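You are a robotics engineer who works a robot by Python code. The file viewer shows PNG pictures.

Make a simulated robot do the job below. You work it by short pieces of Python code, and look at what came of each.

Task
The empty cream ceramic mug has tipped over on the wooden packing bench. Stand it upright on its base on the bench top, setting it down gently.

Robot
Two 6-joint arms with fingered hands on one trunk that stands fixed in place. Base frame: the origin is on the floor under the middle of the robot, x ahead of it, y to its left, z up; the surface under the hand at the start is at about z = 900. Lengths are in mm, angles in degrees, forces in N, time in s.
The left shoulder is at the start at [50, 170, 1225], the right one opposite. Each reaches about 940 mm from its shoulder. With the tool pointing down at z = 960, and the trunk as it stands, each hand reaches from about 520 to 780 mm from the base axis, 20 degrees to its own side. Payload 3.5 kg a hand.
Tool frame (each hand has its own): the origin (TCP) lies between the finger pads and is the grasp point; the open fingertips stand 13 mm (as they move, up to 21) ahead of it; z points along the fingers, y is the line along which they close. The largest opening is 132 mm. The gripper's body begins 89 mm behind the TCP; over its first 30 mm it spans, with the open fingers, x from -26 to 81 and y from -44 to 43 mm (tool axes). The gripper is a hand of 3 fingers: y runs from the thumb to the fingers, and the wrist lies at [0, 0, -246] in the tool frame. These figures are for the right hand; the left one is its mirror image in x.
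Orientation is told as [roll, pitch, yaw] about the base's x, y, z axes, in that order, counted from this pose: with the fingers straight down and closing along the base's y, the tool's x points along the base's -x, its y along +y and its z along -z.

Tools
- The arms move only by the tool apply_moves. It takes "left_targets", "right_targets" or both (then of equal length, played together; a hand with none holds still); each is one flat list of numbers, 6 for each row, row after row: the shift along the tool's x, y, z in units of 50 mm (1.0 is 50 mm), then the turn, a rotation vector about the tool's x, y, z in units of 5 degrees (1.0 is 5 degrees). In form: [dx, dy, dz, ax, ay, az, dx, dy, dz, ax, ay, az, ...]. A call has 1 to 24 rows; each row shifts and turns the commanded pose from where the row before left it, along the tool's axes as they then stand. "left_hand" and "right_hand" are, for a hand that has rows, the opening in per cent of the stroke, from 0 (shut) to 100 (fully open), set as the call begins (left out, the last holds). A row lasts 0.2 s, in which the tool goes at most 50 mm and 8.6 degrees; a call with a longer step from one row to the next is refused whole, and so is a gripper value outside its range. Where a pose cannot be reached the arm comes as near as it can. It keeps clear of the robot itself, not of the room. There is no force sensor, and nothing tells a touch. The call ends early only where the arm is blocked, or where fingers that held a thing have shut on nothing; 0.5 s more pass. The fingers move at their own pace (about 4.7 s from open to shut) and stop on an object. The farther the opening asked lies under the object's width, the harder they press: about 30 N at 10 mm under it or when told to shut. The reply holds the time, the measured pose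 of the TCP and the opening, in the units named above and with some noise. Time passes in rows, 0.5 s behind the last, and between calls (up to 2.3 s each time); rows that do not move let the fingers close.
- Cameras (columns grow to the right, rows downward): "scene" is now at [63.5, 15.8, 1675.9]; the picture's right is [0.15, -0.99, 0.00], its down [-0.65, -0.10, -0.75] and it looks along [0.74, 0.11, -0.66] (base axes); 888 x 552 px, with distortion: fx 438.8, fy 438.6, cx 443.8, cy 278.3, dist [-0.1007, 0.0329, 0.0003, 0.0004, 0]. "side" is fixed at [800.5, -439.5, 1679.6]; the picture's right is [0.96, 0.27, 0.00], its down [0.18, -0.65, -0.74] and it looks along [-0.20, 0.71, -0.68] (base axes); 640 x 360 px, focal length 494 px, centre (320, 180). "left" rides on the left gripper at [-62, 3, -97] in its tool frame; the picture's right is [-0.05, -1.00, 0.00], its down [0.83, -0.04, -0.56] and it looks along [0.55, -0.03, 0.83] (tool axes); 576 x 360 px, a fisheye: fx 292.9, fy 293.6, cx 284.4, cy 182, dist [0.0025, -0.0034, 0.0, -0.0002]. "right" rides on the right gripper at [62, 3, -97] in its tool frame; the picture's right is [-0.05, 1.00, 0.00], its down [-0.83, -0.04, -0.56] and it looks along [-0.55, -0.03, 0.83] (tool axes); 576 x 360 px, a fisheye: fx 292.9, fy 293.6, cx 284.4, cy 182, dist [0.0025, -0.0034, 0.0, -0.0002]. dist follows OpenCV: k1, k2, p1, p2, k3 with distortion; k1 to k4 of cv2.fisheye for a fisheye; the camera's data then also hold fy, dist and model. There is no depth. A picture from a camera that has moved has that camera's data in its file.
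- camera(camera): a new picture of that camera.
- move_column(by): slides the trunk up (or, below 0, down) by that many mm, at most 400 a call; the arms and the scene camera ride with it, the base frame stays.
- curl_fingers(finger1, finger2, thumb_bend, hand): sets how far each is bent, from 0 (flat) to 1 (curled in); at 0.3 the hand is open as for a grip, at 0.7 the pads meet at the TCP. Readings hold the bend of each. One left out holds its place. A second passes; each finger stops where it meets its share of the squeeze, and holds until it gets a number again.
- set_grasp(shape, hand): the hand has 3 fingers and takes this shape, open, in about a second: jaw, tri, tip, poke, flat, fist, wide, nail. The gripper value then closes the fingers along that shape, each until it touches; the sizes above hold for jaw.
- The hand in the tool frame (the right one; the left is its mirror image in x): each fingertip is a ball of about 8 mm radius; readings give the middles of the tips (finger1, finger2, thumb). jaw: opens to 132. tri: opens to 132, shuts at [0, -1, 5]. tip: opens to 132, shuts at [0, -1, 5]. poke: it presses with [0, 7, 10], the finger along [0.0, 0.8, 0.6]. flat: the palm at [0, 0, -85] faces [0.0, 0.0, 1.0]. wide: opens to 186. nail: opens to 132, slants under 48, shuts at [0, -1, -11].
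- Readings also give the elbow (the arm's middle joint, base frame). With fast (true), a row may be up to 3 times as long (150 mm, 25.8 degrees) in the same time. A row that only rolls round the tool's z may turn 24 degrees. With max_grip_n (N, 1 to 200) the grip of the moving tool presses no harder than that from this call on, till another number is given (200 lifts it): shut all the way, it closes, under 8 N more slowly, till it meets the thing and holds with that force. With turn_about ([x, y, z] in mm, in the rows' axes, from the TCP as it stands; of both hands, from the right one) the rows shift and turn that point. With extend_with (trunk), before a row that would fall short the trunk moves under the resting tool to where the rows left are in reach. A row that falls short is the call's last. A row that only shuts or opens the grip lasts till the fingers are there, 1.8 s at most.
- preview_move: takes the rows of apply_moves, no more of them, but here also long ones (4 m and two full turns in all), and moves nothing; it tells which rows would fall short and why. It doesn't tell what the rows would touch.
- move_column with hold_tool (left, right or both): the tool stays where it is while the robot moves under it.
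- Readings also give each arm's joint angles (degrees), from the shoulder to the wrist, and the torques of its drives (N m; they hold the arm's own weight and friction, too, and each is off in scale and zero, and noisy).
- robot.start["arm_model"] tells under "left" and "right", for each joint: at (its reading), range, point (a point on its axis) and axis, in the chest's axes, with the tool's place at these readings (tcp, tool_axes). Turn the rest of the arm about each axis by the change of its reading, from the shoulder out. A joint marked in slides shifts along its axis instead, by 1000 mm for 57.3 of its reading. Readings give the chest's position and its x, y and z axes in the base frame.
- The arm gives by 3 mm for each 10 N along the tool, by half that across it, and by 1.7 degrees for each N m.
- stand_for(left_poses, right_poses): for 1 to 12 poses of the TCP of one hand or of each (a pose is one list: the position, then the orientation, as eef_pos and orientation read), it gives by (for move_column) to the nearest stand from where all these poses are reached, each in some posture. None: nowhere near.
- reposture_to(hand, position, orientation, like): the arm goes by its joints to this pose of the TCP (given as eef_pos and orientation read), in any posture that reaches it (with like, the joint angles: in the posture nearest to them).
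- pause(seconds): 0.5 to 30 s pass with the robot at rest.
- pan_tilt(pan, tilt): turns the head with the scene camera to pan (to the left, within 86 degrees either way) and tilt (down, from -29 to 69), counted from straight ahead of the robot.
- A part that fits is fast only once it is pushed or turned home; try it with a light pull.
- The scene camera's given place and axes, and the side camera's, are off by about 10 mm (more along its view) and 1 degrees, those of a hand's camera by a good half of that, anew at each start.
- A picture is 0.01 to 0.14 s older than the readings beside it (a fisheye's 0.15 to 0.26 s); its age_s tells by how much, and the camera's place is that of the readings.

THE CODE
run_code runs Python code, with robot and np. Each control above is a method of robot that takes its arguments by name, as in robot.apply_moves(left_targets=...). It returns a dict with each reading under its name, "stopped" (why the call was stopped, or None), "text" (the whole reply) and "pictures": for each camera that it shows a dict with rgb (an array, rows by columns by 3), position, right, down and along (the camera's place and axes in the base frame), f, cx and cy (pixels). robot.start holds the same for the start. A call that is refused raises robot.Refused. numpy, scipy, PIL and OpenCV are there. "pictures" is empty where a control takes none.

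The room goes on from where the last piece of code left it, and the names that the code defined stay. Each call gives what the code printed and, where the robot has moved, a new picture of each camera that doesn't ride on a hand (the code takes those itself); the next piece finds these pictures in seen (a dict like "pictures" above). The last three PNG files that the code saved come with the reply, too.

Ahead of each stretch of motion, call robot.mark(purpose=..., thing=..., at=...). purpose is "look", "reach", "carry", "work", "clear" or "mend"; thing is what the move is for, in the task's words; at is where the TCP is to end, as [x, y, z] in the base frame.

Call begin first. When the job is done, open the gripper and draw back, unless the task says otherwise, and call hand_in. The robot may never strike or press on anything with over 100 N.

Request:
begin()

```text
The code runs in /workdir/runs/start0.
t: 0.0
left_eef_pos: [580.8, 334.5, 1227.9]
left_orientation: [0.0, 0.1, 0.0]
left_grip_width: 132.1
left_shape: jaw
left_bend: [0.3, 0.3, 0.3]
left_fingertips: [[-11.8, 74.2, 5.4], [12.2, 74.1, 4.6], [0.5, -75.5, 4.5]]
left_joint angles: [17.2, 114.4, 0.0, 10.8, 0.0, -114.4, 72.8]
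left_joint torques: [-0.48, 12.11, -0.12, 9.6, -0.01, 0.03, 0.01]
left_elbow: [493.8, 309.1, 1436.4]
right_eef_pos: [596.6, -216.6, 1230.0]
right_orientation: [0.0, 0.1, 0.0]
right_grip_width: 131.9
right_shape: jaw
right_bend: [0.3, 0.3, 0.3]
right_fingertips: [[11.5, 73.9, 5.0], [-11.8, 74.3, 5.7], [-0.6, -74.5, 4.2]]
right_joint angles: [4.9, 114.7, 0.0, 10.5, 0.0, -114.7, -94.9]
right_joint torques: [-0.65, 18.23, 0.67, 7.05, -0.06, -0.13, 0.01]
right_elbow: [506.1, -210.0, 1432.9]
trunk travel left (down, up): [-710.0, 0.0]
chest position: [-0.3, 1.0, 1223.8]
chest axes: [[1.0, 0.0, -0.0002], [0.0, 1.0, -0.0001], [0.0002, 0.0001, 1.0]]
head pan, tilt: [8.5, 41.3]
at 0 s; pictures: scene, side
```

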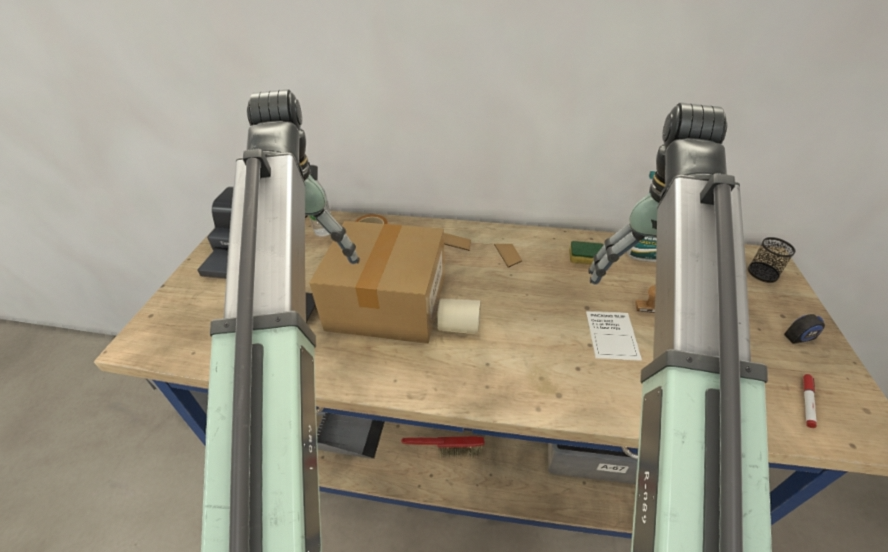

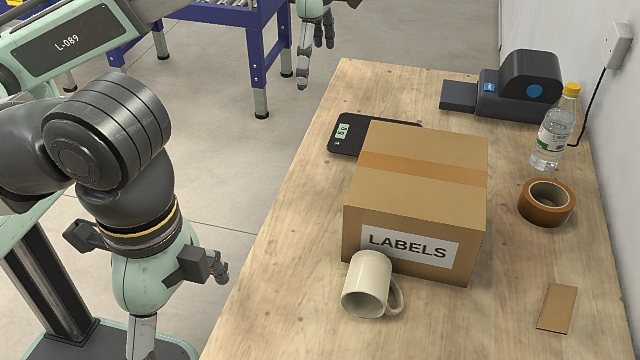

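```python
from PIL import Image
import cv2
print(robot.start.keys())
P={}
for c in ['scene','side','left','right']:
    r=robot.camera(camera=c)
    p=r['pictures'][c]; P[c]=p
    print(c,{k:v for k,v in p.items() if k!='rgb'})
def crop(p,box,s,name):
    im=Image.fromarray(p['rgb']).crop(box); im=im.resize((im.width*s,im.height*s),Image.BICUBIC); im.save(name)
crop(P['scene'],(410,270,510,360),9,'a.png')
crop(P['side'],(320,235,420,335),9,'b.png')
Image.fromarray(np.vstack([P['left']['rgb'],P['right']['rgb']])).resize((1152,1440),Image.BICUBIC).save('c.png')
print(robot.start['arm_model'])
```

```text
dict_keys(['stopped', 'text', 't', 'left_eef_pos', 'left_orientation', 'left_grip_width', 'left_shape', 'left_bend', 'left_fingertips', 'left_joint angles', 'left_joint torques', 'left_elbow', 'right_eef_pos', 'right_orientation', 'right_grip_width', 'right_shape', 'right_bend', 'right_fingertips', 'right_joint angles', 'right_joint torques', 'right_elbow', 'trunk travel left (down, up)', 'chest position', 'chest axes', 'head pan, tilt', 'pictures', 'arm_model'])
scene {'position': array([  63.5,   15.8, 1675.9]), 'right': array([ 1.476e-01, -9.891e-01,  1.000e-04]), 'down': array([-0.6524, -0.0974, -0.7516]), 'along': array([ 0.7434,  0.1108, -0.6596]), 'f': 438.8, 'cx': 443.8, 'cy': 278.3, 'fy': 438.6, 'dist': array([-0.1007,  0.0329,  0.0003,  0.0004,  0.    ]), 'model': 'radial', 'age_s': 0.029}
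side {'position': array([ 800.5, -439.5, 1679.6]), 'right': array([0.9629, 0.27  , 0.    ]), 'down': array([ 0.1827, -0.6515, -0.7363]), 'along': array([-0.1988,  0.709 , -0.6767]), 'f': 494.5, 'cx': 320.0, 'cy': 180.0, 'age_s': 0.044}
left {'position': array([ 642.2,  336.5, 1328.3]), 'right': array([ 5.260e-02, -9.986e-01,  1.000e-04]), 'down': array([-0.831 , -0.0437,  0.5545]), 'along': array([-0.5538, -0.0292, -0.8321]), 'f': 292.9, 'cx': 284.4, 'cy': 182.0, 'fy': 293.6, 'dist': array([ 0.0025, -0.0034,  0.    , -0.0002]), 'model': 'fisheye', 'age_s': 0.258}
right {'position': array([ 532.5, -213.3, 1327.7]), 'right': array([ 5.200e-02,  9.986e-01, -5.000e-04]), 'down': array([ 0.8312, -0.0429,  0.5542]), 'along': array([ 0.5535, -0.0292, -0.8324]), 'f': 292.9, 'cx': 284.4, 'cy': 182.0, 'fy': 293.6, 'dist': array([ 0.0025, -0.0034,  0.    , -0.0002]), 'model': 'fisheye', 'age_s': 0.197}
{'left': {'at': [17.22, 114.38, 0.01, 10.85, 0.0, -114.38, 72.78], 'range': [[-107.0, 107.0], [38.0, 138.0], [0.0, 0.0], [0.0, 16.0], [-164.0, 164.0], [-115.0, 115.0], [-172.0, 172.0]], 'point': [[49.8, 169.8, -129.3], [49.7, 169.8, 0.7], [310.7, 250.7, 124.7], [492.8, 307.2, 211.1], [492.8, 307.2, 211.1], [579.8, 334.1, 252.4], [579.8, 334.2, 187.4]], 'axis': [[-0.0002, -0.0001, 1.0], [0.2961, -0.9551, -0.0001], [0.0, 0.0, 0.0], [0.8699, 0.2697, 0.4131], [-0.8699, -0.2697, -0.4131], [0.2961, -0.9551, -0.0001], [-0.0002, -0.0002, 1.0]], 'slides': [False, False, False, True, False, False, False], 'tcp': [579.9, 334.2, 6.1], 'tool_axes': [[-1.0, 0.0, -0.0002], [0.0, 1.0, 0.0002], [0.0002, 0.0002, -1.0]]}, 'right': {'at': [4.93, 114.66, 0.0, 10.49, 0.0, -114.65, -94.92], 'range': [[-107.0, 107.0], [38.0, 138.0], [0.0, 0.0], [0.0, 16.0], [-164.0, 164.0], [-115.0, 115.0], [-172.0, 172.0]],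 'point': [[49.8, -170.2, -129.3], [49.7, -170.2, 0.7], [321.3, -193.6, 125.9], [505.1, -209.5, 210.7], [505.1, -209.5, 210.7], [595.7, -217.3, 252.4], [595.7, -217.3, 187.4]], 'axis': [[0.0002, 0.0001, -1.0], [-0.0859, -0.9963, -0.0002], [0.0, 0.0, 0.0], [0.9053, -0.0781, 0.4175], [0.9053, -0.0781, 0.4175], [-0.0859, -0.9963, -0.0001], [0.0004, 0.0001, -1.0]], 'slides': [False, False, False, True, False, False, False], 'tcp': [595.7, -217.3, 6.1], 'tool_axes': [[-1.0, 0.0001, -0.0004], [0.0001, 1.0, 0.0001], [0.0004, 0.0001, -1.0]]}}
at 0 s; pictures: a.png, b.png, c.png
```

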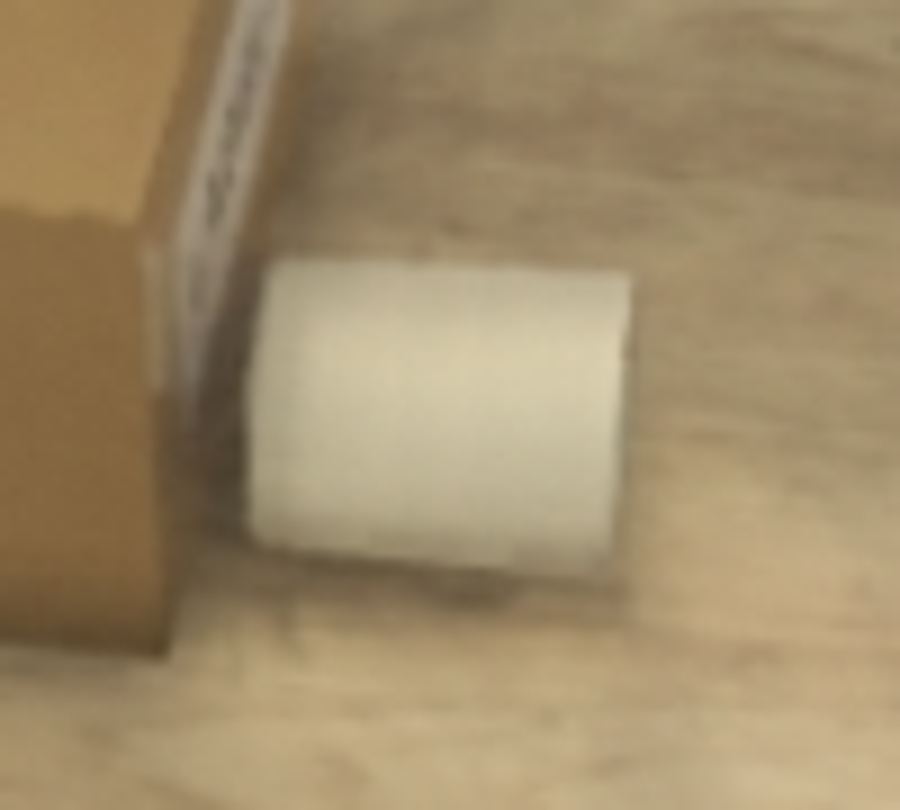

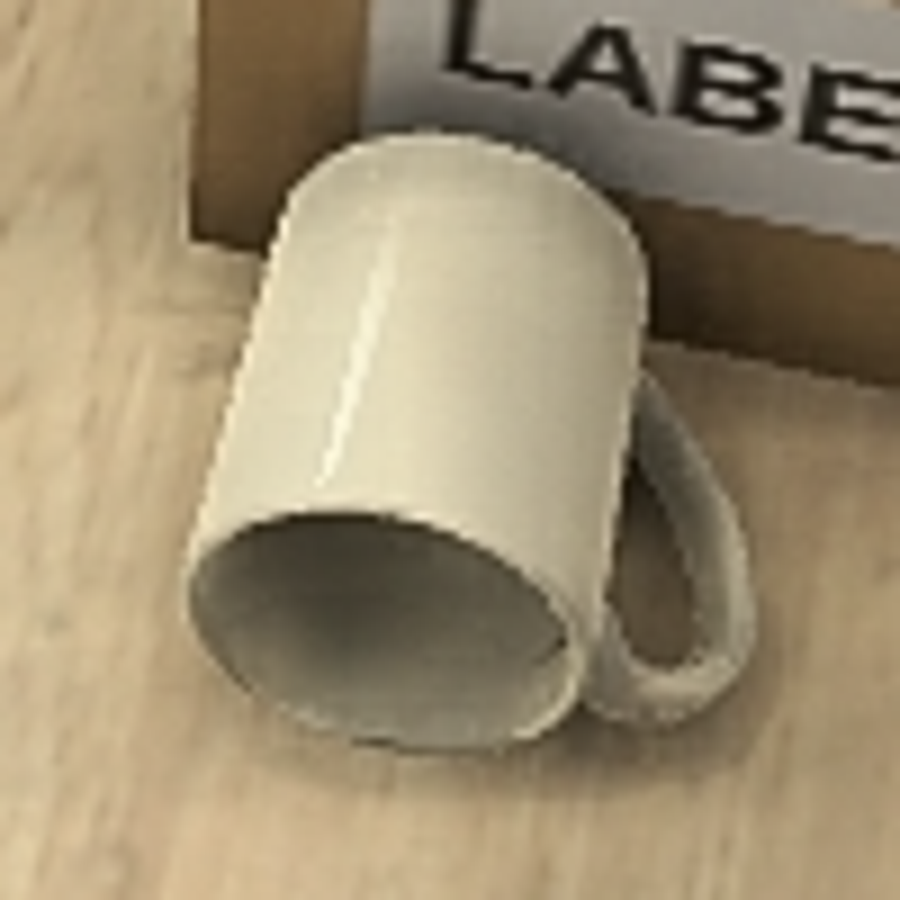

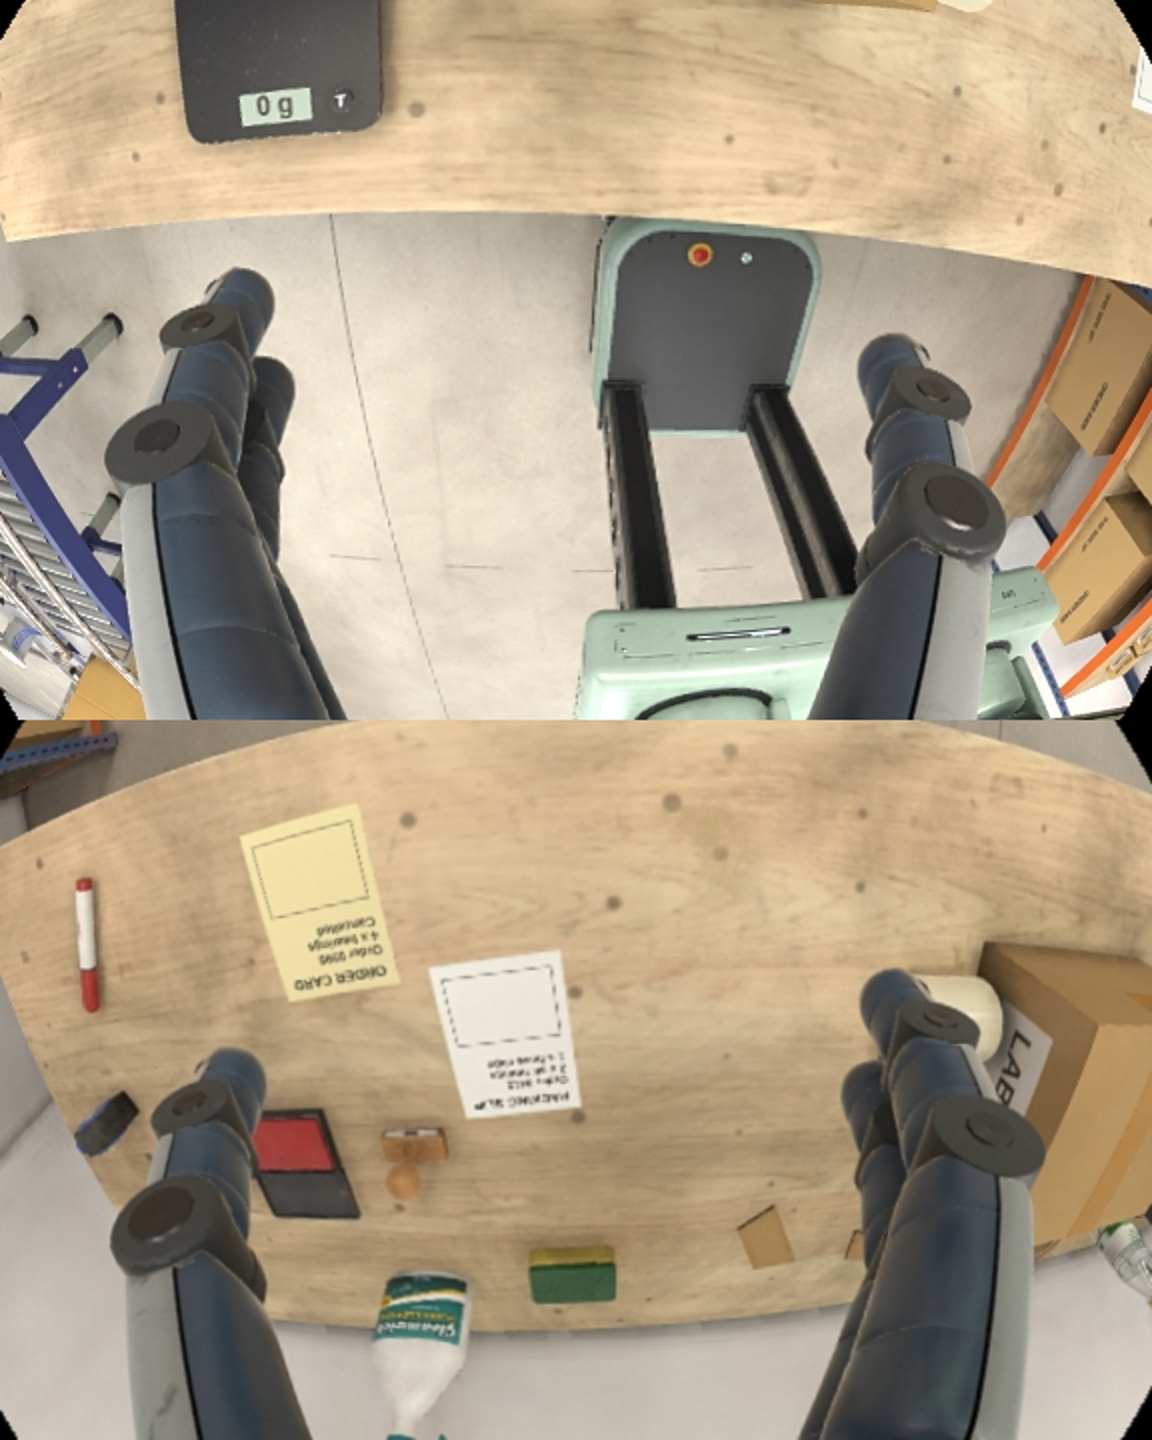

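```python
from scipy.spatial.transform import Rotation as Rot
from scipy.optimize import least_squares
np.set_printoptions(precision=2,suppress=True,linewidth=150)
def Kof(p): return np.array([[p['f'],0,p['cx']],[0,p.get('fy',p['f']),p['cy']],[0,0,1.]])
def Rof(p): return np.array([p['right'],p['down'],p['along']])
def proj(p,X):
    X=np.atleast_2d(np.array(X,float)); c=(X-p['position'])@Rof(p).T
    if p.get('model')=='fisheye':
        r=np.hypot(c[:,0],c[:,1]); th=np.arctan2(r,c[:,2]); k=p['dist']
        td=th*(1+k[0]*th**2+k[1]*th**4+k[2]*th**6+k[3]*th**8)
        return np.c_[p['f']*td*c[:,0]/r+p['cx'],p['fy']*td*c[:,1]/r+p['cy']]
    d=p.get('dist',np.zeros(5))
    return cv2.projectPoints(c,np.zeros(3),np.zeros(3),Kof(p),np.array(d,float))[0][:,0]
def ray(p,uv):
    uv=np.array(uv,float).reshape(1,1,2)
    if p.get('model')=='fisheye': n=cv2.fisheye.undistortPoints(uv,Kof(p),np.array(p['dist'],float))
    else: n=cv2.undistortPoints(uv,Kof(p),np.array(p.get('dist',np.zeros(5)),float))
    d=np.r_[n.ravel(),1]@Rof(p); return d/np.linalg.norm(d)
def onz(p,uv,z=900):
    d=ray(p,uv); return p['position']+d*(z-p['position'][2])/d[2]
def tri(*obs):
    A=np.zeros((3,3));b=np.zeros(3)
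    for p,uv in obs:
        d=ray(p,uv);M=np.eye(3)-np.outer(d,d);A+=M;b+=M@p['position']
    X=np.linalg.solve(A,b)
    return X,[np.linalg.norm(np.cross(X-p['position'],ray(p,uv))) for p,uv in obs]
S,D,L,R=P['scene'],P['side'],P['left'],P['right']
print('box near bottom',tri((S,(428,342.5)),(D,(341,261)),(R,(493,111))))
print('box near top',tri((S,(425,294)),(D,(343,204)),(R,(550,152))))
print('box far top',tri((S,(443.5,229)),(D,(487,224))))
print('box far bottom',onz(D,(467,288)))
print('slip', tri((S,(586,311.5)),(R,(290.5,193))),tri((S,(596,358)),(R,(280,115))),tri((S,(641,360)),(R,(214.5,123.5))))
print('card', tri((S,(508,267)),(D,(537,328)),(R,(387,243))))
print('mug mouth',tri((S,(479,317)),(D,(362.5,304.5))))
for uv in [(96,364),(400,418),(640,443),(880,475),(440,219),(780,245)]: print(uv,onz(S,uv))
for n,p in [('a',S),('b',D),('c',R)]:
    Image.fromarray(p['rgb']).resize((p['rgb'].shape[1]*2,p['rgb'].shape[0]*2),Image.BICUBIC).save(n+'.png')
```

```text
box near bottom (array([679.25, 140.4 , 927.49]), [np.float64(7.407255059329667), np.float64(0.869054627088619), np.float64(7.199897170346073)])
box near top (array([ 677.63,  143.9 , 1076.05]), [np.float64(6.779877786943838), np.float64(0.7845917106386883), np.float64(7.346087036297389)])
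box far top (array([ 911.34,  146.48, 1085.22]), [np.float64(6.463772160157127), np.float64(6.4637721601572355)])
box far bottom [919.04 162.74 900.  ]
slip (array([ 818.44, -213.98,  939.66]), [np.float64(6.322249876788277), np.float64(6.322249876788303)]) (array([ 679.18, -222.58,  943.89]), [np.float64(5.352964465663551), np.float64(5.352964465663652)]) (array([ 679.22, -313.92,  955.26]), [np.float64(4.449851369162312), np.float64(4.4498513691622055)])
card (array([987.25,   2.6 , 943.56]), [np.float64(30.15236753419411), np.float64(69.40439094424485), np.float64(40.12551193440533)])
mug mouth (array([743.86,  35.41, 964.62]), [np.float64(3.460518687093855), np.float64(3.4605186870940186)])
(96, 364) [524.18 894.01 900.  ]
(400, 418) [509.64 170.1  900.  ]
(640, 443) [ 519.3  -297.13  900.  ]
(880, 475) [ 507.58 -741.45  900.  ]
(440, 219) [1218.76  200.23  900.  ]
(780, 245) [1248.23 -864.77  900.  ]
at 0 s; pictures: a.png, b.png, c.png
```

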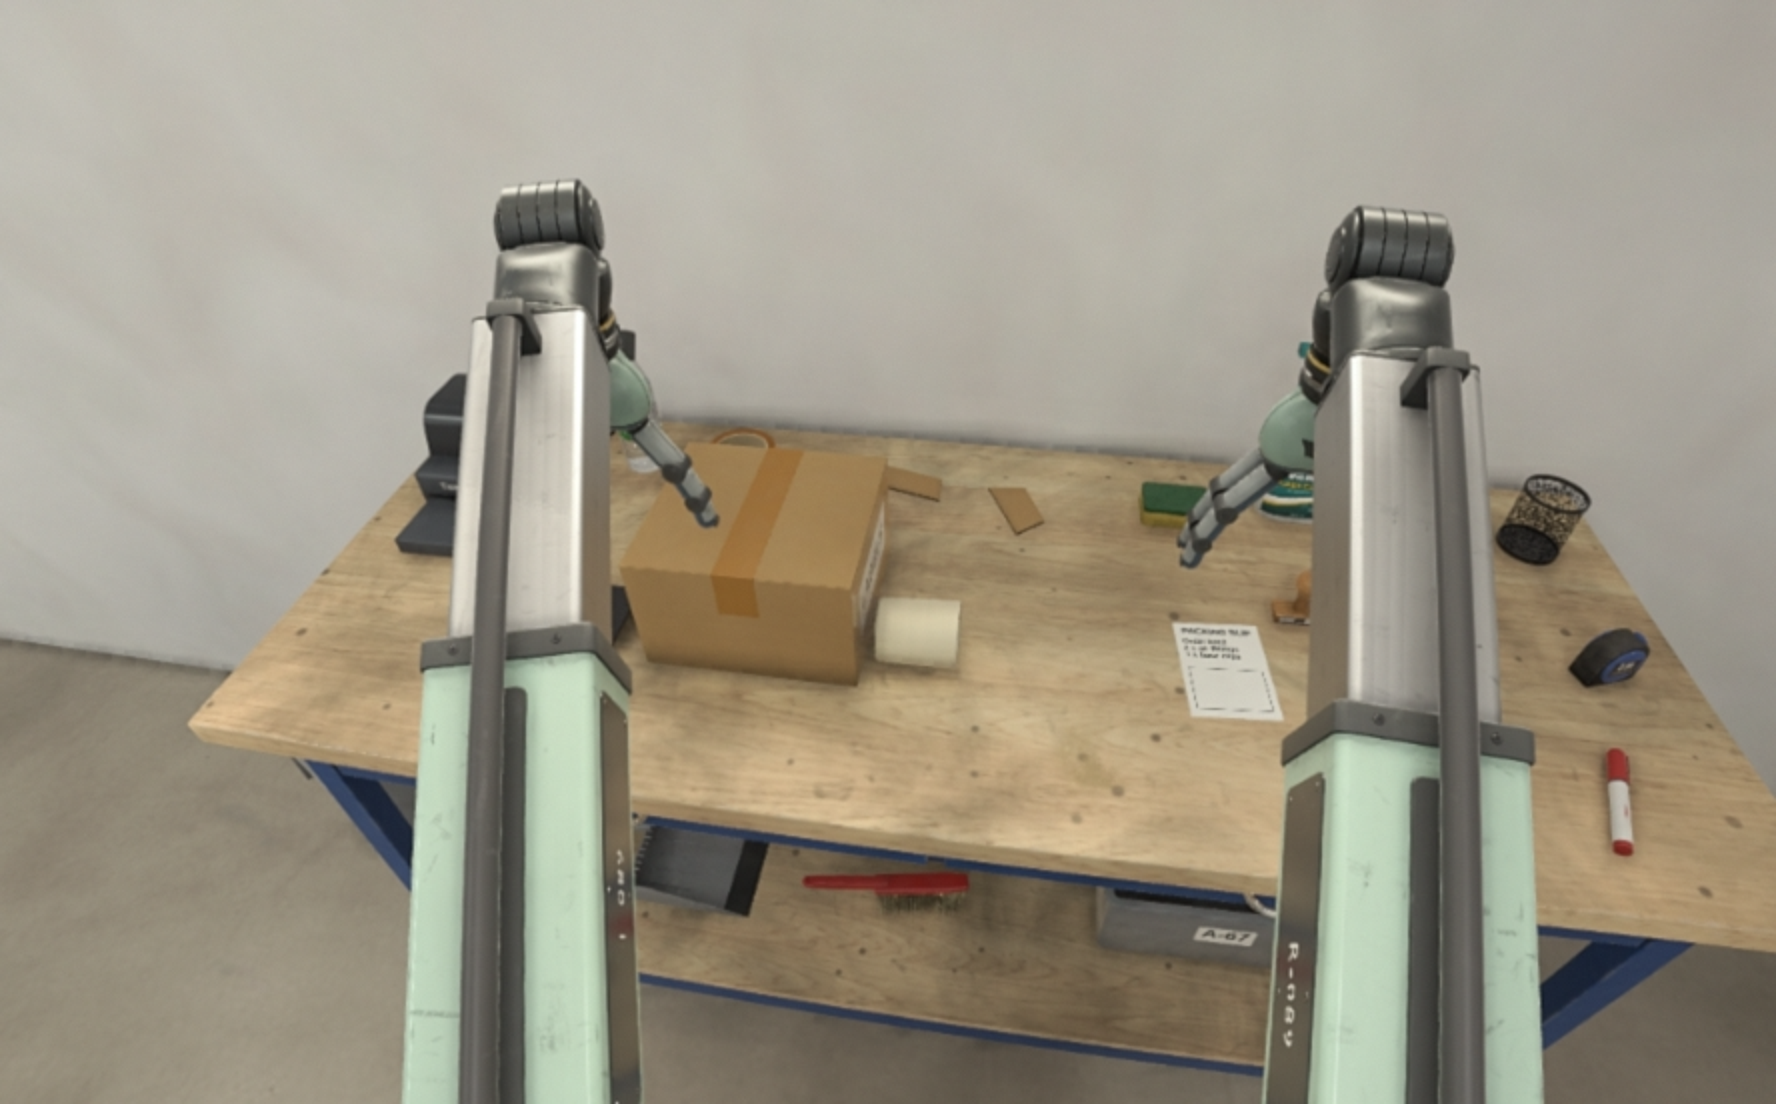

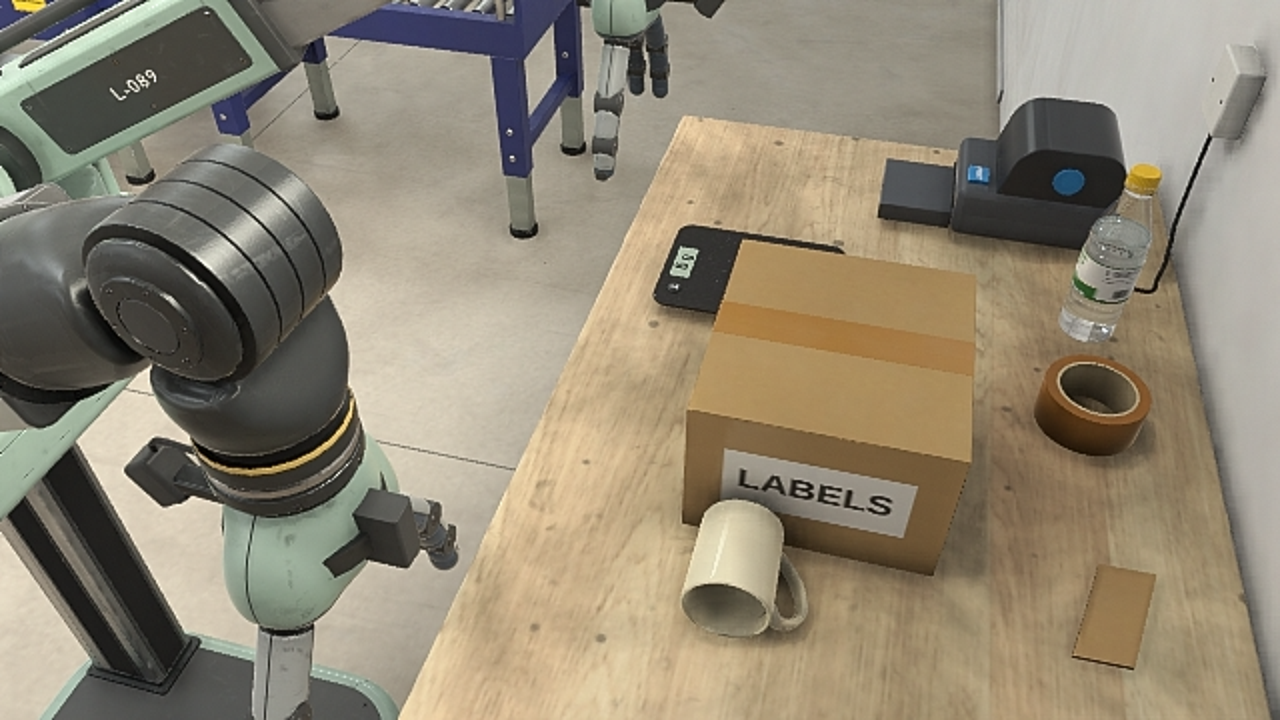

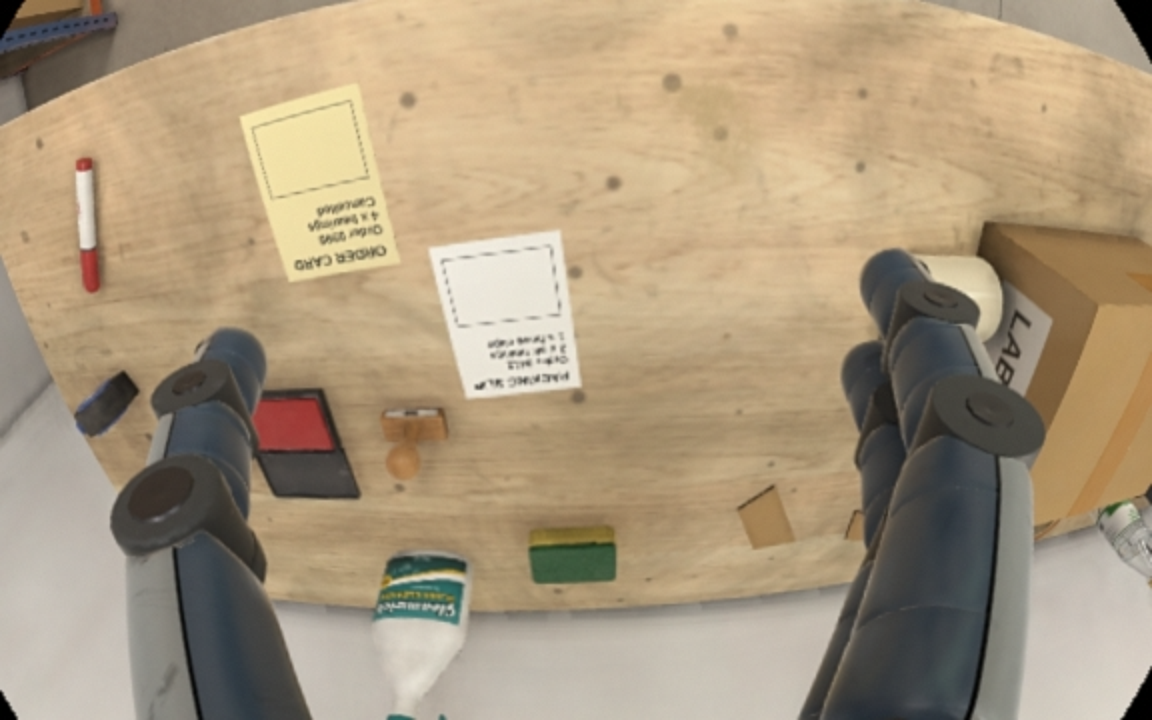

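```python
def h(u,v): return ((u+.5)/2-.5,(v+.5)/2-.5)
flat={
'k1':dict(S=h(1118,791),R=h(672,82),L=h(1058,190)),
'k2':dict(S=h(1156,737),R=h(613,183),L=h(1103,128)),
'k3':dict(S=h(1082,758),R=h(720,133),L=h(1046,146)),
'k4':dict(S=h(1076,818),R=h(730,31),L=h(1020,219)),
'k5':dict(S=h(975,729),R=h(860,167),L=h(958,91),D=h(600,637)),
'k6':dict(S=h(975,774),R=h(862,93),L=h(947,160),D=h(535,627)),
'k7':dict(S=h(790,763),R=h(1044,107),L=h(729,139)),
'k9':dict(D=h(653,324),L=h(416,108)),
'corner':dict(S=h(190,723),D=h(683,116)),
'bnb':dict(S=h(857,685),D=h(682,522),R=h(986,222),L=h(934,10)),
's1':dict(S=h(1172,622),R=h(581,386)),
's2':dict(S=h(1192,716),R=h(560,230),L=h(1133,105)),
's3':dict(S=h(1283,720),R=h(429,247)),
's4':dict(S=h(1255,626),R=h(467,398)),
'c1':dict(S=h(1018,533),R=h(774,486)),
'c2':dict(S=h(1043,521),R=h(738,509)),
'c3':dict(S=h(989,488),R=h(794,541)),
'd1':dict(S=h(940,501),D=h(1073,658),R=h(855,511)),
'd2':dict(S=h(941,478),D=h(1134,668),R=h(845,538)),
}
free={
'bnt':dict(S=h(850,589),D=h(686,408),R=h(1098,303)),
'bft':dict(S=h(887,458),D=h(971,461)),
'bnt2':dict(S=h(622,566),D=h(741,240)),
'bft2':dict(S=h(689,445),D=h(976,274)),
}
def Rtool(o): return Rot.from_euler('xyz',o,degrees=True).as_matrix()@np.diag([-1.,1,-1])
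st=robot.start
def tips(r,hand): return np.array(r[hand+'_eef_pos'])+np.array(r[hand+'_fingertips'])@Rtool(r[hand+'_orientation']).T
cams=dict(S=S,D=D,L=L,R=R)
for hand in ['left','right']:
    for c in 'SD': print(hand,c,proj(cams[c],tips(st,hand))*2+.5)
print(proj(R,tips(st,'right'))*2,proj(L,tips(st,'left'))*2)
def adj(p,x):
    q=dict(p); M=Rot.from_rotvec(np.radians(x[3:6])).as_matrix(); B=Rof(p)
    q['position']=p['position']+x[:3]@B
    N=M.T@B
    q['right'],q['down'],q['along']=N
    return q
known=[(tips(st,'left')[2],dict(S=h(709,519),D=h(604,168))),(tips(st,'left')[0],dict(D=h(660,89))),(tips(st,'left')[1],dict(D=h(637,87))),(tips(st,'right')[0],dict(S=h(1189,559)))]
def unpack(x):
    C={c:adj(cams[c],x[6*i:6*i+6]) for i,c in enumerate(cams)}
    n=6*len(cams); z=x[n]; n+=1; pts={}
    for k in flat: pts[k]=np.r_[x[n:n+2],z]; n+=2
    for k in free: pts[k]=x[n:n+3]; n+=3
    return C,z,pts
def res(x):
    C,z,pts=unpack(x); out=[]
    for i,c in enumerate(cams):
        s=1 if c in 'SD' else .55
        out+=list(x[6*i:6*i+3]/np.array([6,6,10])/s)+list(x[6*i+3:6*i+6]/.6/s)
    for k,o in {**flat,**free}.items():
        for c,uv in o.items(): out+=list((proj(C[c],pts[k])[0]-uv)/.6)
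    for X,o in known:
        for c,uv in o.items(): out+=list((proj(C[c],X)[0]-uv)/1.5)
    return np.array(out)
x0=np.r_[np.zeros(24),930,np.concatenate([onz(cams[list(o)[0]],list(o.values())[0],930)[:2] for o in flat.values()]),np.concatenate([tri(*[(cams[c],uv) for c,uv in o.items()])[0] for o in free.values()])]
sol=least_squares(res,x0,loss='soft_l1')
C,zt,pts=unpack(sol.x)
print(sol.x[:24].reshape(4,6),zt,np.sqrt(np.linalg.inv(sol.jac.T@sol.jac)[24,24]))
for k,o in {**flat,**free}.items(): print(k,pts[k],{c:(proj(C[c],pts[k])[0]-uv).round(1).tolist() for c,uv in o.items()})
for X,o in known: print({c:(proj(C[c],X)[0]-uv).round(1).tolist() for c,uv in o.items()})
```

```text
left S [[524.32 507.2 ]
 [511.24 524.01]
 [686.04 531.61]]
left D [[670.44  96.63]
 [646.38  92.66]
 [613.15 174.53]]
right S [[1191.82  575.36]
 [1187.86  556.31]
 [1381.72  583.  ]]
right D [[416.06 540.34]
 [454.53 549.64]
 [300.37 798.08]]
[[905.44 289.32]
 [883.03 375.43]
 [250.21 366.74]] [[230.11 270.37]
 [251.15 363.19]
 [884.85 349.75]]
[[  0.93   2.07 -38.47  -0.81  -0.83   0.17]
 [  2.91   2.26   8.96  -0.1    0.18   0.67]
 [ -0.82  -0.69  -1.08  -0.07   0.05   0.4 ]
 [  2.49   2.    -0.4    0.46   0.01  -0.03]] 898.6955202553656 3.568065387977478
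k1 [ 578.3  -139.79  898.7 ] {'S': [-0.2, -0.0], 'R': [-0.0, 0.0], 'L': [0.3, 0.2]}
k2 [ 654.86 -184.43  898.7 ] {'S': [-0.1, 0.1], 'R': [0.0, 0.2], 'L': [0.1, 0.1]}
k3 [ 616.26 -103.31  898.7 ] {'S': [0.5, -0.2], 'R': [0.1, -0.2], 'L': [-0.3, -0.2]}
k4 [539.44 -96.75 898.7 ] {'S': [0.2, 0.1], 'R': [0.2, 0.3], 'L': [0.0, 0.3]}
k5 [638.71  16.54 898.7 ] {'S': [0.2, -0.2], 'R': [0.2, -0.3], 'L': [-0.0, 0.0], 'D': [0.2, 0.1]}
k6 [578.56  11.75 898.7 ] {'S': [-0.0, 0.0], 'R': [0.1, -0.0], 'L': [0.4, -0.4], 'D': [-0.3, -0.2]}
k7 [563.64 211.74 898.7 ] {'S': [0.1, -0.3], 'R': [0.5, -0.1], 'L': [0.1, 0.1]}
k9 [576.41 444.19 898.7 ] {'D': [0.2, -0.9], 'L': [0.3, 0.1]}
corner [496.08 939.73 898.7 ] {'S': [-0.0, -0.0], 'D': [-0.0, 0.0]}
bnb [679.08 158.55 898.7 ] {'S': [0.2, 0.9], 'D': [-0.1, 0.3], 'R': [-1.0, -0.6], 'L': [-59.4, -3.9]}
s1 [ 838.99 -216.25  898.7 ] {'S': [0.1, 0.0], 'R': [0.0, 0.0]}
s2 [ 691.17 -226.83  898.7 ] {'S': [-0.4, -0.2], 'R': [-0.2, 0.2], 'L': [-0.2, 0.6]}
s3 [ 698.  -331.9  898.7] {'S': [0.0, 0.3], 'R': [0.0, 0.1]}
s4 [ 847.19 -321.64  898.7 ] {'S': [0.2, -0.1], 'R': [0.1, -0.1]}
c1 [983.69 -12.82 898.7 ] {'S': [-0.5, 0.2], 'R': [-0.4, 0.1]}
c2 [1016.02  -48.43  898.7 ] {'S': [0.0, 0.1], 'R': [0.0, 0.0]}
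c3 [1083.52   33.38  898.7 ] {'S': [0.0, -0.3], 'R': [0.0, -0.2]}
d1 [1040.72  102.59  898.7 ] {'S': [-0.1, -0.0], 'D': [-0.0, -0.3], 'R': [-0.6, -0.0]}
d2 [1091.17  105.75  898.7 ] {'S': [0.2, 1.1], 'D': [0.2, -0.1], 'R': [0.2, -0.0]}
bnt [ 679.1   160.32 1056.93] {'S': [0.2, 0.5], 'D': [0.1, -0.1], 'R': [0.1, 0.1]}
bft [ 919.79  160.06 1056.56] {'S': [-0.1, -0.2], 'D': [-0.1, 0.1]}
bnt2 [ 678.7   415.35 1057.96] {'S': [-0.1, -0.1], 'D': [-0.0, 0.1]}
bft2 [ 918.97  420.67 1054.6 ] {'S': [-0.3, -0.9], 'D': [-0.2, 0.5]}
{'S': [-0.4, -0.1], 'D': [-0.0, 0.2]}
{'D': [0.7, 0.3]}
{'D': [0.0, -0.5]}
{'S': [-0.4, -0.1]}
at 0 s; pictures: none, as the robot has not moved
```

```python
def cs(u,v): return (410+(u+.5)/9-.5,270+(v+.5)/9-.5)
def cd(u,v): return (320+(u+.5)/9-.5,235+(v+.5)/9-.5)
silS=[cs(*a) for a in [(300,260),(450,264),(600,271),(631,300),(624,420),(615,540),(580,577),(450,564),(300,548),(249,500),(248,400),(262,300)]]
silD=[cd(*a) for a in [(430,132),(350,150),(290,200),(255,330),(215,470),(187,590),(230,680),(330,738),(450,752),(540,735),(612,550),(635,400),(646,270),(600,195),(520,150)]]
rimD=[cd(*a) for a in [(250,517),(340,503),(450,522),(530,568),(583,640)]]
silR=[h(*a) for a in [(940,256),(975,257),(997,278),(1002,305),(992,335)]]
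def mugpts(m):
    x,y,yaw,r,Lg=m[:5]; a=np.array([np.sin(np.radians(yaw)),-np.cos(np.radians(yaw)),0]); e=np.cross([0,0,1],a); c=np.array([x,y,zt+r])
    t=np.linspace(0,2*np.pi,180); circ=r*(np.outer(np.cos(t),e)+np.outer(np.sin(t),[0,0,1]))
    return c+a*Lg/2+circ,np.vstack([c-a*(Lg/2-3)+circ,c-a*Lg/2+circ*(r-3)/r])
def mres(m):
    top,bot=mugpts(m); out=[]
    for c,s in [('S',silS),('D',silD),('R',silR)]:
        H=cv2.convexHull(proj(C[c],np.vstack([top,bot])).astype(np.float32))
        out+=[cv2.pointPolygonTest(H,uv,True) for uv in s]
    H=cv2.convexHull(proj(C['D'],top).astype(np.float32))
    out+=[cv2.pointPolygonTest(H,uv,True) for uv in rimD]
    return np.array(out)
ms=least_squares(mres,[745,90,1,40,95],diff_step=None,x_scale=1,jac=lambda m:np.array([(mres(m+d*.2)-mres(m-d*.2))/.4 for d in np.eye(5)]).T)
print(ms.x,ms.fun)
for a in [(755,620),(745,560),(690,715),(655,380)]: print(onz(C['D'],cd(*a),zt+7))
```

```text
[741.89  94.46   1.5   38.63  94.32] [ 0.76 -0.19 -0.81  0.74  0.58  0.38 -0.49 -0.36 -0.1  -0.23 -0.73 -0.64  0.06  0.57  0.61  0.41 -0.18 -0.16 -0.74 -1.02 -0.42 -0.62 -0.47 -0.24
  0.51  0.24  0.3  -0.32  0.18  0.06 -0.05  0.37 -0.28 -0.36 -0.56 -0.14  0.21]
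[811.19  89.25 905.7 ]
[807.27 102.76 905.7 ]
[801.92  64.43 905.7 ]
[782.81 142.04 905.7 ]
at 0 s; pictures: none, as the robot has not moved
```

```python
from scipy.spatial.transform import Slerp
print('cam in side',proj(C['D'],R['position'])*2, 'mirror',proj(C['D'],[[659,-213,1327],[659,-213,1360]])*2)
print('accessory',tri((C['D'],h(390,525)),(C['S'],h(1310,448))))
AM=st['arm_model']['right']; chest=np.array(st['chest position'])
def fk(q):
    Rm=np.eye(3);t=np.zeros(3)
    for i in range(7):
        a=np.array(AM['axis'][i]);p=np.array(AM['point'][i]);d=q[i]-AM['at'][i]
        if not a.any(): continue
        if AM['slides'][i]: t=t+Rm@a*d*1000/57.3
        else:
            M=Rot.from_rotvec(a*np.radians(d)).as_matrix(); t=t+Rm@(p-M@p); Rm=Rm@M
    return chest+t+Rm@AM['tcp'],Rm@np.array(AM['tool_axes']).T
def ik(p,M,q0):
    f=lambda q:np.r_[fk(q)[0]-p,300*Rot.from_matrix(fk(q)[1]@M.T).as_rotvec(),q[2]]
    return least_squares(f,q0).x
def eul(M): return Rot.from_matrix(M@np.diag([-1.,1,-1])).as_euler('xyz',degrees=True)
def rows(p0,M0,poses):
    out=[]
    for p,M in poses:
        out+=list(M0.T@(p-p0)/50)+list(np.degrees(Rot.from_matrix(M0.T@M).as_rotvec())/5); p0,M0=p,M
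    return [float(v) for v in out]
def slerp(M0,M1,s): return Rot.from_rotvec(s*Rot.from_matrix(M1@M0.T).as_rotvec()).as_matrix()@M0
def grasp(m,th=45,ph=8,depth=7,off=2):
    x,y,yaw,r,Lg=m[:5]; a=np.array([np.sin(np.radians(yaw)),-np.cos(np.radians(yaw)),0]); e=np.cross([0,0,1],a); c=np.array([x,y,zt+r])
    th,ph=np.radians([th,ph]); up=np.array([0,0,1.])
    far=e*np.cos(ph)+up*np.sin(ph); dn=e*np.sin(ph)-up*np.cos(ph)
    z=dn*np.cos(th)-a*np.sin(th); yv=-far
    return c-a*off-z*depth,np.c_[np.cross(yv,z),yv,z],c,a,e
pg,Mg,c0,a0,e0=grasp(ms.x)
p0=np.array(st['right_eef_pos']);M0=Rtool(st['right_orientation'])
ppre=pg-Mg[:,2]*95
print(pg,eul(Mg),ppre)
N=16
ss=[(lambda t:0.5*t+0.5*(3*t*t-2*t**3))(i/N) for i in range(1,N+1)]
path1=[(p0+(ppre-p0)*s,slerp(M0,Mg,s)) for s in ss]
q=np.array(st['right_joint angles'])
for p,M in path1+[(pg,Mg)]:
    q=ik(p,M,q); print(p,q,p-246*M[:,2])
for s in np.linspace(0,1,5):
    M=Rot.from_rotvec(-e0*np.pi/2*s).as_matrix()@Mg; p=pg+(np.array([640,-45,950])-pg)*s+[0,0,50*np.sin(np.pi*s)]
    q=ik(p,M,q); print(p,q,p-246*M[:,2])
print(robot.preview_move(right_targets=rows(p0,M0,path1+[(pg,Mg),(pg+[0,-20,50],Mg),(p,M)]))['text'])
```

```text
cam in side [[191.43 498.83]] mirror [[454.69 558.94]
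 [443.69 509.58]]
accessory (array([ 619.55, -210.24, 1323.99]), [np.float64(8.87119366594773), np.float64(8.871193665947702)])
[741.28  91.5  942.23] [-11.24 -44.45  99.42] [ 733.69   24.1  1008.75]
[ 601.65 -207.73 1221.84] [   4.54  113.95   -0.     10.3     1.35 -112.66  -97.3 ] [ 595.71 -212.66 1467.72]
[ 608.11 -196.39 1211.42] [   4.08  113.04    0.      9.97    3.14 -110.04 -100.43] [ 594.45 -208.12 1456.76]
[ 615.78 -182.93 1199.05] [   3.6   111.87   -0.      9.61    5.32 -106.95 -104.33] [ 593.68 -203.43 1443.2 ]
[ 624.45 -167.71 1185.06] [   3.12  110.41   -0.      9.27    7.88 -103.49 -109.  ] [ 593.83 -198.9  1427.15]
[ 633.92 -151.08 1169.77] [   2.68  108.65    0.      8.99   10.79  -99.82 -114.43] [ 595.38 -194.75 1408.78]
[ 643.99 -133.39 1153.51] [   2.28  106.62    0.      8.81   14.05  -96.08 -120.59] [ 598.73 -191.03 1388.34]
[ 654.47 -115.   1136.61] [   1.91  104.34   -0.      8.77   17.6   -92.47 -127.43] [ 604.2  -187.68 1366.18]
[ 665.15  -96.25 1119.38] [   1.57  101.89    0.      8.89   21.38  -89.16 -134.83] [ 611.96 -184.52 1342.75]
[ 675.82  -77.5  1102.14] [   1.22   99.35   -0.      9.19   25.29  -86.33 -142.64] [ 621.97 -181.3  1318.58]
[ 686.3   -59.11 1085.24] [   0.86   96.82   -0.      9.67   29.21  -84.1  -150.63] [ 634.01 -177.79 1294.27]
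[ 696.37  -41.42 1068.98] [   0.46   94.41   -0.     10.31   32.98  -82.52 -158.54] [ 647.62 -173.84 1270.48]
[ 705.84  -24.79 1053.69] [   0.04   92.2     0.     11.07   36.46  -81.57 -166.1 ] [ 662.18 -169.39 1247.86]
[ 714.51   -9.57 1039.7 ] [  -0.41   90.25   -0.     11.89   39.51  -81.15 -173.05] [ 676.94 -164.53 1227.03]
[ 722.18    3.88 1027.33] [  -0.85   88.59   -0.     12.72   42.07  -81.13 -179.18] [ 691.07 -159.49 1208.6 ]
[ 728.64   15.23 1016.91] [  -1.25   87.26    0.     13.48   44.1   -81.35 -184.3 ] [ 703.71 -154.64 1193.09]
[ 733.69   24.1  1008.75] [  -1.6    86.27    0.     14.11   45.59  -81.67 -188.27] [ 714.04 -150.42 1181.01]
[741.28  91.5  942.23] [  -7.28   80.79    0.     15.27   46.23  -73.8  -188.27] [ 721.63  -83.03 1114.48]
[741.28  91.5  942.23] [  -7.28   80.79    0.     15.27   46.23  -73.8  -188.27] [ 721.63  -83.03 1114.48]
[715.96  57.37 979.53] [ -11.49   88.34    0.     13.65   21.66  -79.04 -176.95] [ 694.24  -38.02 1205.24]
[690.64  23.25 996.11] [ -17.17   91.47    0.     12.95   -1.26  -85.97 -169.95] [ 666.47   21.42 1240.92]
[665.32 -10.88 983.41] [ -23.03   88.72   -0.     12.63  -22.73  -91.5  -165.3 ] [ 638.7    81.04 1210.04]
[640. -45. 950.] [ -27.79   81.      0.     12.78  -42.49  -96.25 -160.63] [ 611.3   126.56 1123.95]
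right hand would fall short: row 14, 15, 16, 17, 18, 19 (row 14: joint 6 at its end (1 is at the shoulder); short by 19.0 mm and 6.0 degrees; another posture of the arm reaches the last pose; with extend_with the robot looks for a place from which the rows are in reach)
right fingertips at the last pose, as now bent (base frame): [[569.0, -69.0, 955.0], [566.0, -53.0, 938.0], [714.0, -36.0, 948.0]]
at 0 s; pictures: scene, side
```

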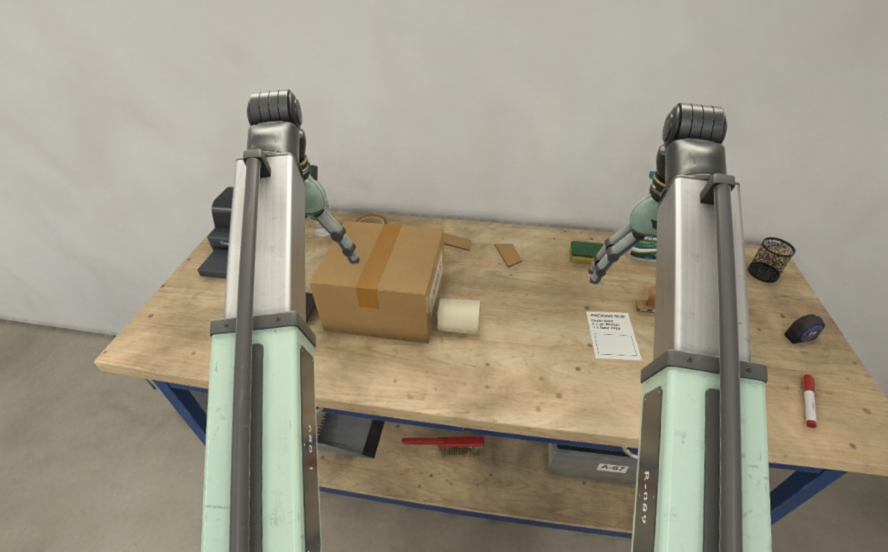

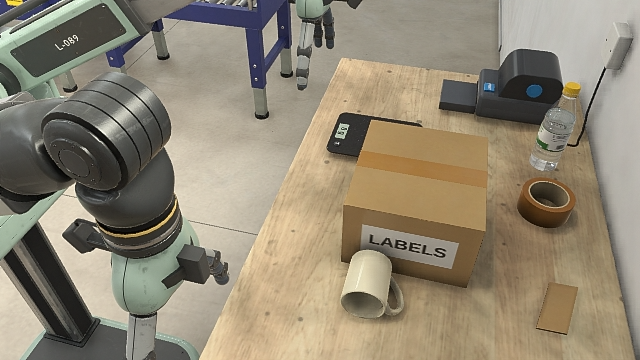

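```python
def grasp(m,th=45,ph=17,depth=6,off=2):
    x,y,yaw,r,Lg=m[:5]; a=np.array([np.sin(np.radians(yaw)),-np.cos(np.radians(yaw)),0]); e=np.cross([0,0,1],a); c=np.array([x,y,zt+r])
    th,ph=np.radians([th,ph]); up=np.array([0,0,1.])
    far=e*np.cos(ph)+up*np.sin(ph); dn=e*np.sin(ph)-up*np.cos(ph)
    z=dn*np.cos(th)-a*np.sin(th); yv=far
    return c-a*off-z*depth,np.c_[np.cross(yv,z),yv,z],c,a,e
pg,Mg,c0,a0,e0=grasp(ms.x)
ppre=pg-Mg[:,2]*95
print(pg,eul(Mg),ppre)
N=15
ss=[(lambda t:0.5*t+0.5*(3*t*t-2*t**3))(i/N) for i in range(1,N+1)]
path1=[(p0+(ppre-p0)*s,slerp(M0,Mg,s)) for s in ss]
rw=np.array(rows(p0,M0,path1)).reshape(-1,6); print(np.linalg.norm(rw[:,:3],axis=1).max()*50,np.linalg.norm(rw[:,3:],axis=1).max()*5)
q=np.array(st['right_joint angles'])
for p,M in path1[::2]+[(pg,Mg)]:
    q=ik(p,M,q); print(p,q,p-246*M[:,2])
for s in np.linspace(0,1,5):
    M=Rot.from_rotvec(-e0*np.pi/2*s).as_matrix()@Mg; p=pg+(np.array([660,-45,950])-pg)*s+[0,0,50*np.sin(np.pi*s)]
    q=ik(p,M,q); print(p,q,p-246*M[:,2])
print(robot.preview_move(right_targets=rows(p0,M0,path1+[(pg,Mg),(pg+[0,-20,50],Mg),(p,M)]))['text'])
```

```text
[740.71  92.19 941.38] [ 23.38  42.55 -72.21] [ 722.83   24.52 1005.62]
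29.36818047205098 7.6670353963090845
[ 601.61 -207.03 1221.09] [   4.71  113.49    0.     10.81    1.95 -114.58  -90.88] [ 605.65 -215.03 1466.93]
[ 615.79 -179.95 1195.89] [   4.18  110.37   -0.     11.38    7.76 -113.5   -79.64] [ 627.65 -211.38 1439.59]
[ 634.   -145.16 1163.52] [   3.65  106.34   -0.     11.91   15.38 -110.56  -65.98] [ 650.44 -207.46 1400.93]
[ 654.46 -106.08 1127.15] [   3.06  101.74   -0.     12.22   23.64 -105.26  -51.95] [ 668.46 -202.16 1353.18]
[ 675.37  -66.14 1089.99] [  2.23  96.88   0.    12.29  31.44 -97.84 -39.18] [ 678.76 -193.49 1300.43]
[ 694.93  -28.77 1055.22] [  1.05  92.17   0.    12.2   38.13 -89.26 -28.63] [ 681.63 -180.47 1248.43]
[ 711.35    2.59 1026.03] [ -0.38  88.1   -0.    12.08  43.44 -80.99 -20.72] [ 679.74 -164.72 1203.59]
[ 722.83   24.52 1005.62] [ -1.66  85.22  -0.    12.01  47.09 -74.67 -15.65] [ 676.54 -150.69 1171.97]
[740.71  92.19 941.38] [ -7.58  79.83  -0.    13.81  47.86 -66.71 -15.65] [ 694.42  -83.03 1107.73]
[740.71  92.19 941.38] [ -7.58  79.83  -0.    13.81  47.86 -66.71 -15.65] [ 694.42  -83.03 1107.73]
[720.53  57.89 978.89] [-11.66  87.73   0.    12.4   21.7  -72.05  -3.4 ] [ 672.23  -40.45 1199.15]
[700.36  23.59 995.69] [-17.22  91.09   0.    11.95  -2.04 -79.28   3.83] [ 649.66   16.89 1236.32]
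[680.18 -10.7  983.2 ] [-22.93  88.47   0.    11.89 -24.   -85.     8.38] [ 627.06   75.06 1207.57]
[660. -45. 950.] [-27.52  80.89  -0.    12.28 -44.3  -89.87  12.79] [ 604.81  119.96 1123.95]
every row is in reach
right fingertips at the last pose, as now bent (base frame): [[728.0, -17.0, 938.0], [734.0, -33.0, 955.0], [590.0, -72.0, 947.0]]
at 0 s; pictures: scene, side
```

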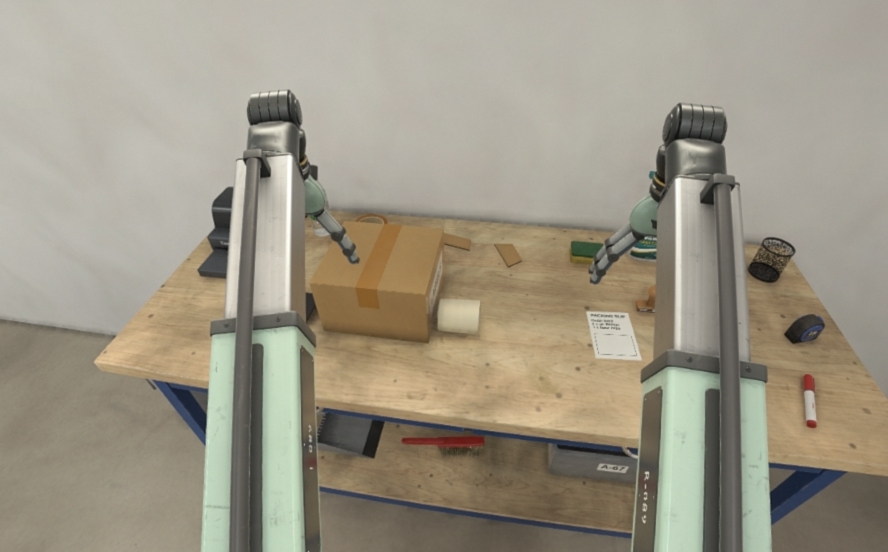

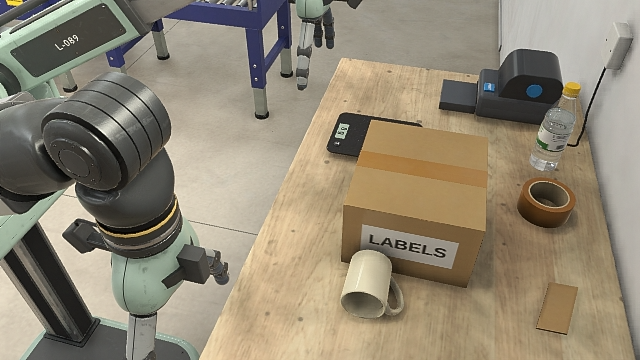

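```python
def show(r):
    print({k:r[k] for k in r if k.startswith('right') or k in('t','stopped','chest position')})
cur=[p0,M0]
def go(poses,**kw):
    global cur,last
    last=robot.apply_moves(right_targets=rows(cur[0],cur[1],poses),**kw); cur=list(poses[-1]); show(last); print('aim',cur[0],eul(cur[1])); return last
XA=dict(scene=sol.x[0:6],side=sol.x[6:12],left=sol.x[12:18],right=sol.x[18:24])
def snap(c): return adj(robot.camera(camera=c)['pictures'][c],XA[c])
def over(p,Xs,name,s=2,box=None):
    im=cv2.resize(p['rgb'],None,fx=s,fy=s,interpolation=cv2.INTER_CUBIC)
    if len(Xs):
        for u in proj(p,Xs): cv2.circle(im,tuple(int(v) for v in np.round((u+.5)*s-.5)),1,(255,0,0),-1)
    if box: im=im[box[1]*s:box[3]*s,box[0]*s:box[2]*s]
    Image.fromarray(im).save(name)
robot.mark(purpose='reach',thing='cream ceramic mug',at=[float(v) for v in pg])
r1=go(path1,right_hand=79)
R1=snap('right');D1=snap('side');S1=snap('scene')
X=np.vstack([m[::3] for m in mugpts(ms.x)]+[tips(r1,'right')]+list(pts.values()))
over(R1,X,'a.png',3);over(D1,X,'b.png',5,(240,180,460,360));over(S1,X,'c.png',5,(400,230,620,400))
```

```text
{'stopped': None, 't': 4.3, 'right_eef_pos': [723.9, 25.6, 1006.2], 'right_orientation': [23.6, 42.6, -72.0], 'right_grip_width': 101.9, 'right_shape': 'jaw', 'right_bend': [0.38, 0.38, 0.39], 'right_fingertips': [[12.0, 59.4, 5.3], [-11.3, 59.9, 4.8], [-0.3, -61.5, 3.6]], 'right_joint angles': [-1.7, 85.3, 0.0, 12.0, 47.3, -74.5, -15.7], 'right_joint torques': [-0.84, 21.97, 0.6, -0.81, 0.79, -0.08, 0.02], 'right_elbow': [578.9, -157.2, 1177.5], "right joints allow a turn about the tool's z of": [180.0, -150.0], 'chest position': [-0.2, 1.1, 1223.8]}
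aim [ 722.83   24.52 1005.62] [ 23.38  42.55 -72.21]
at 4 s; pictures: scene, side, a.png, b.png, c.png
```

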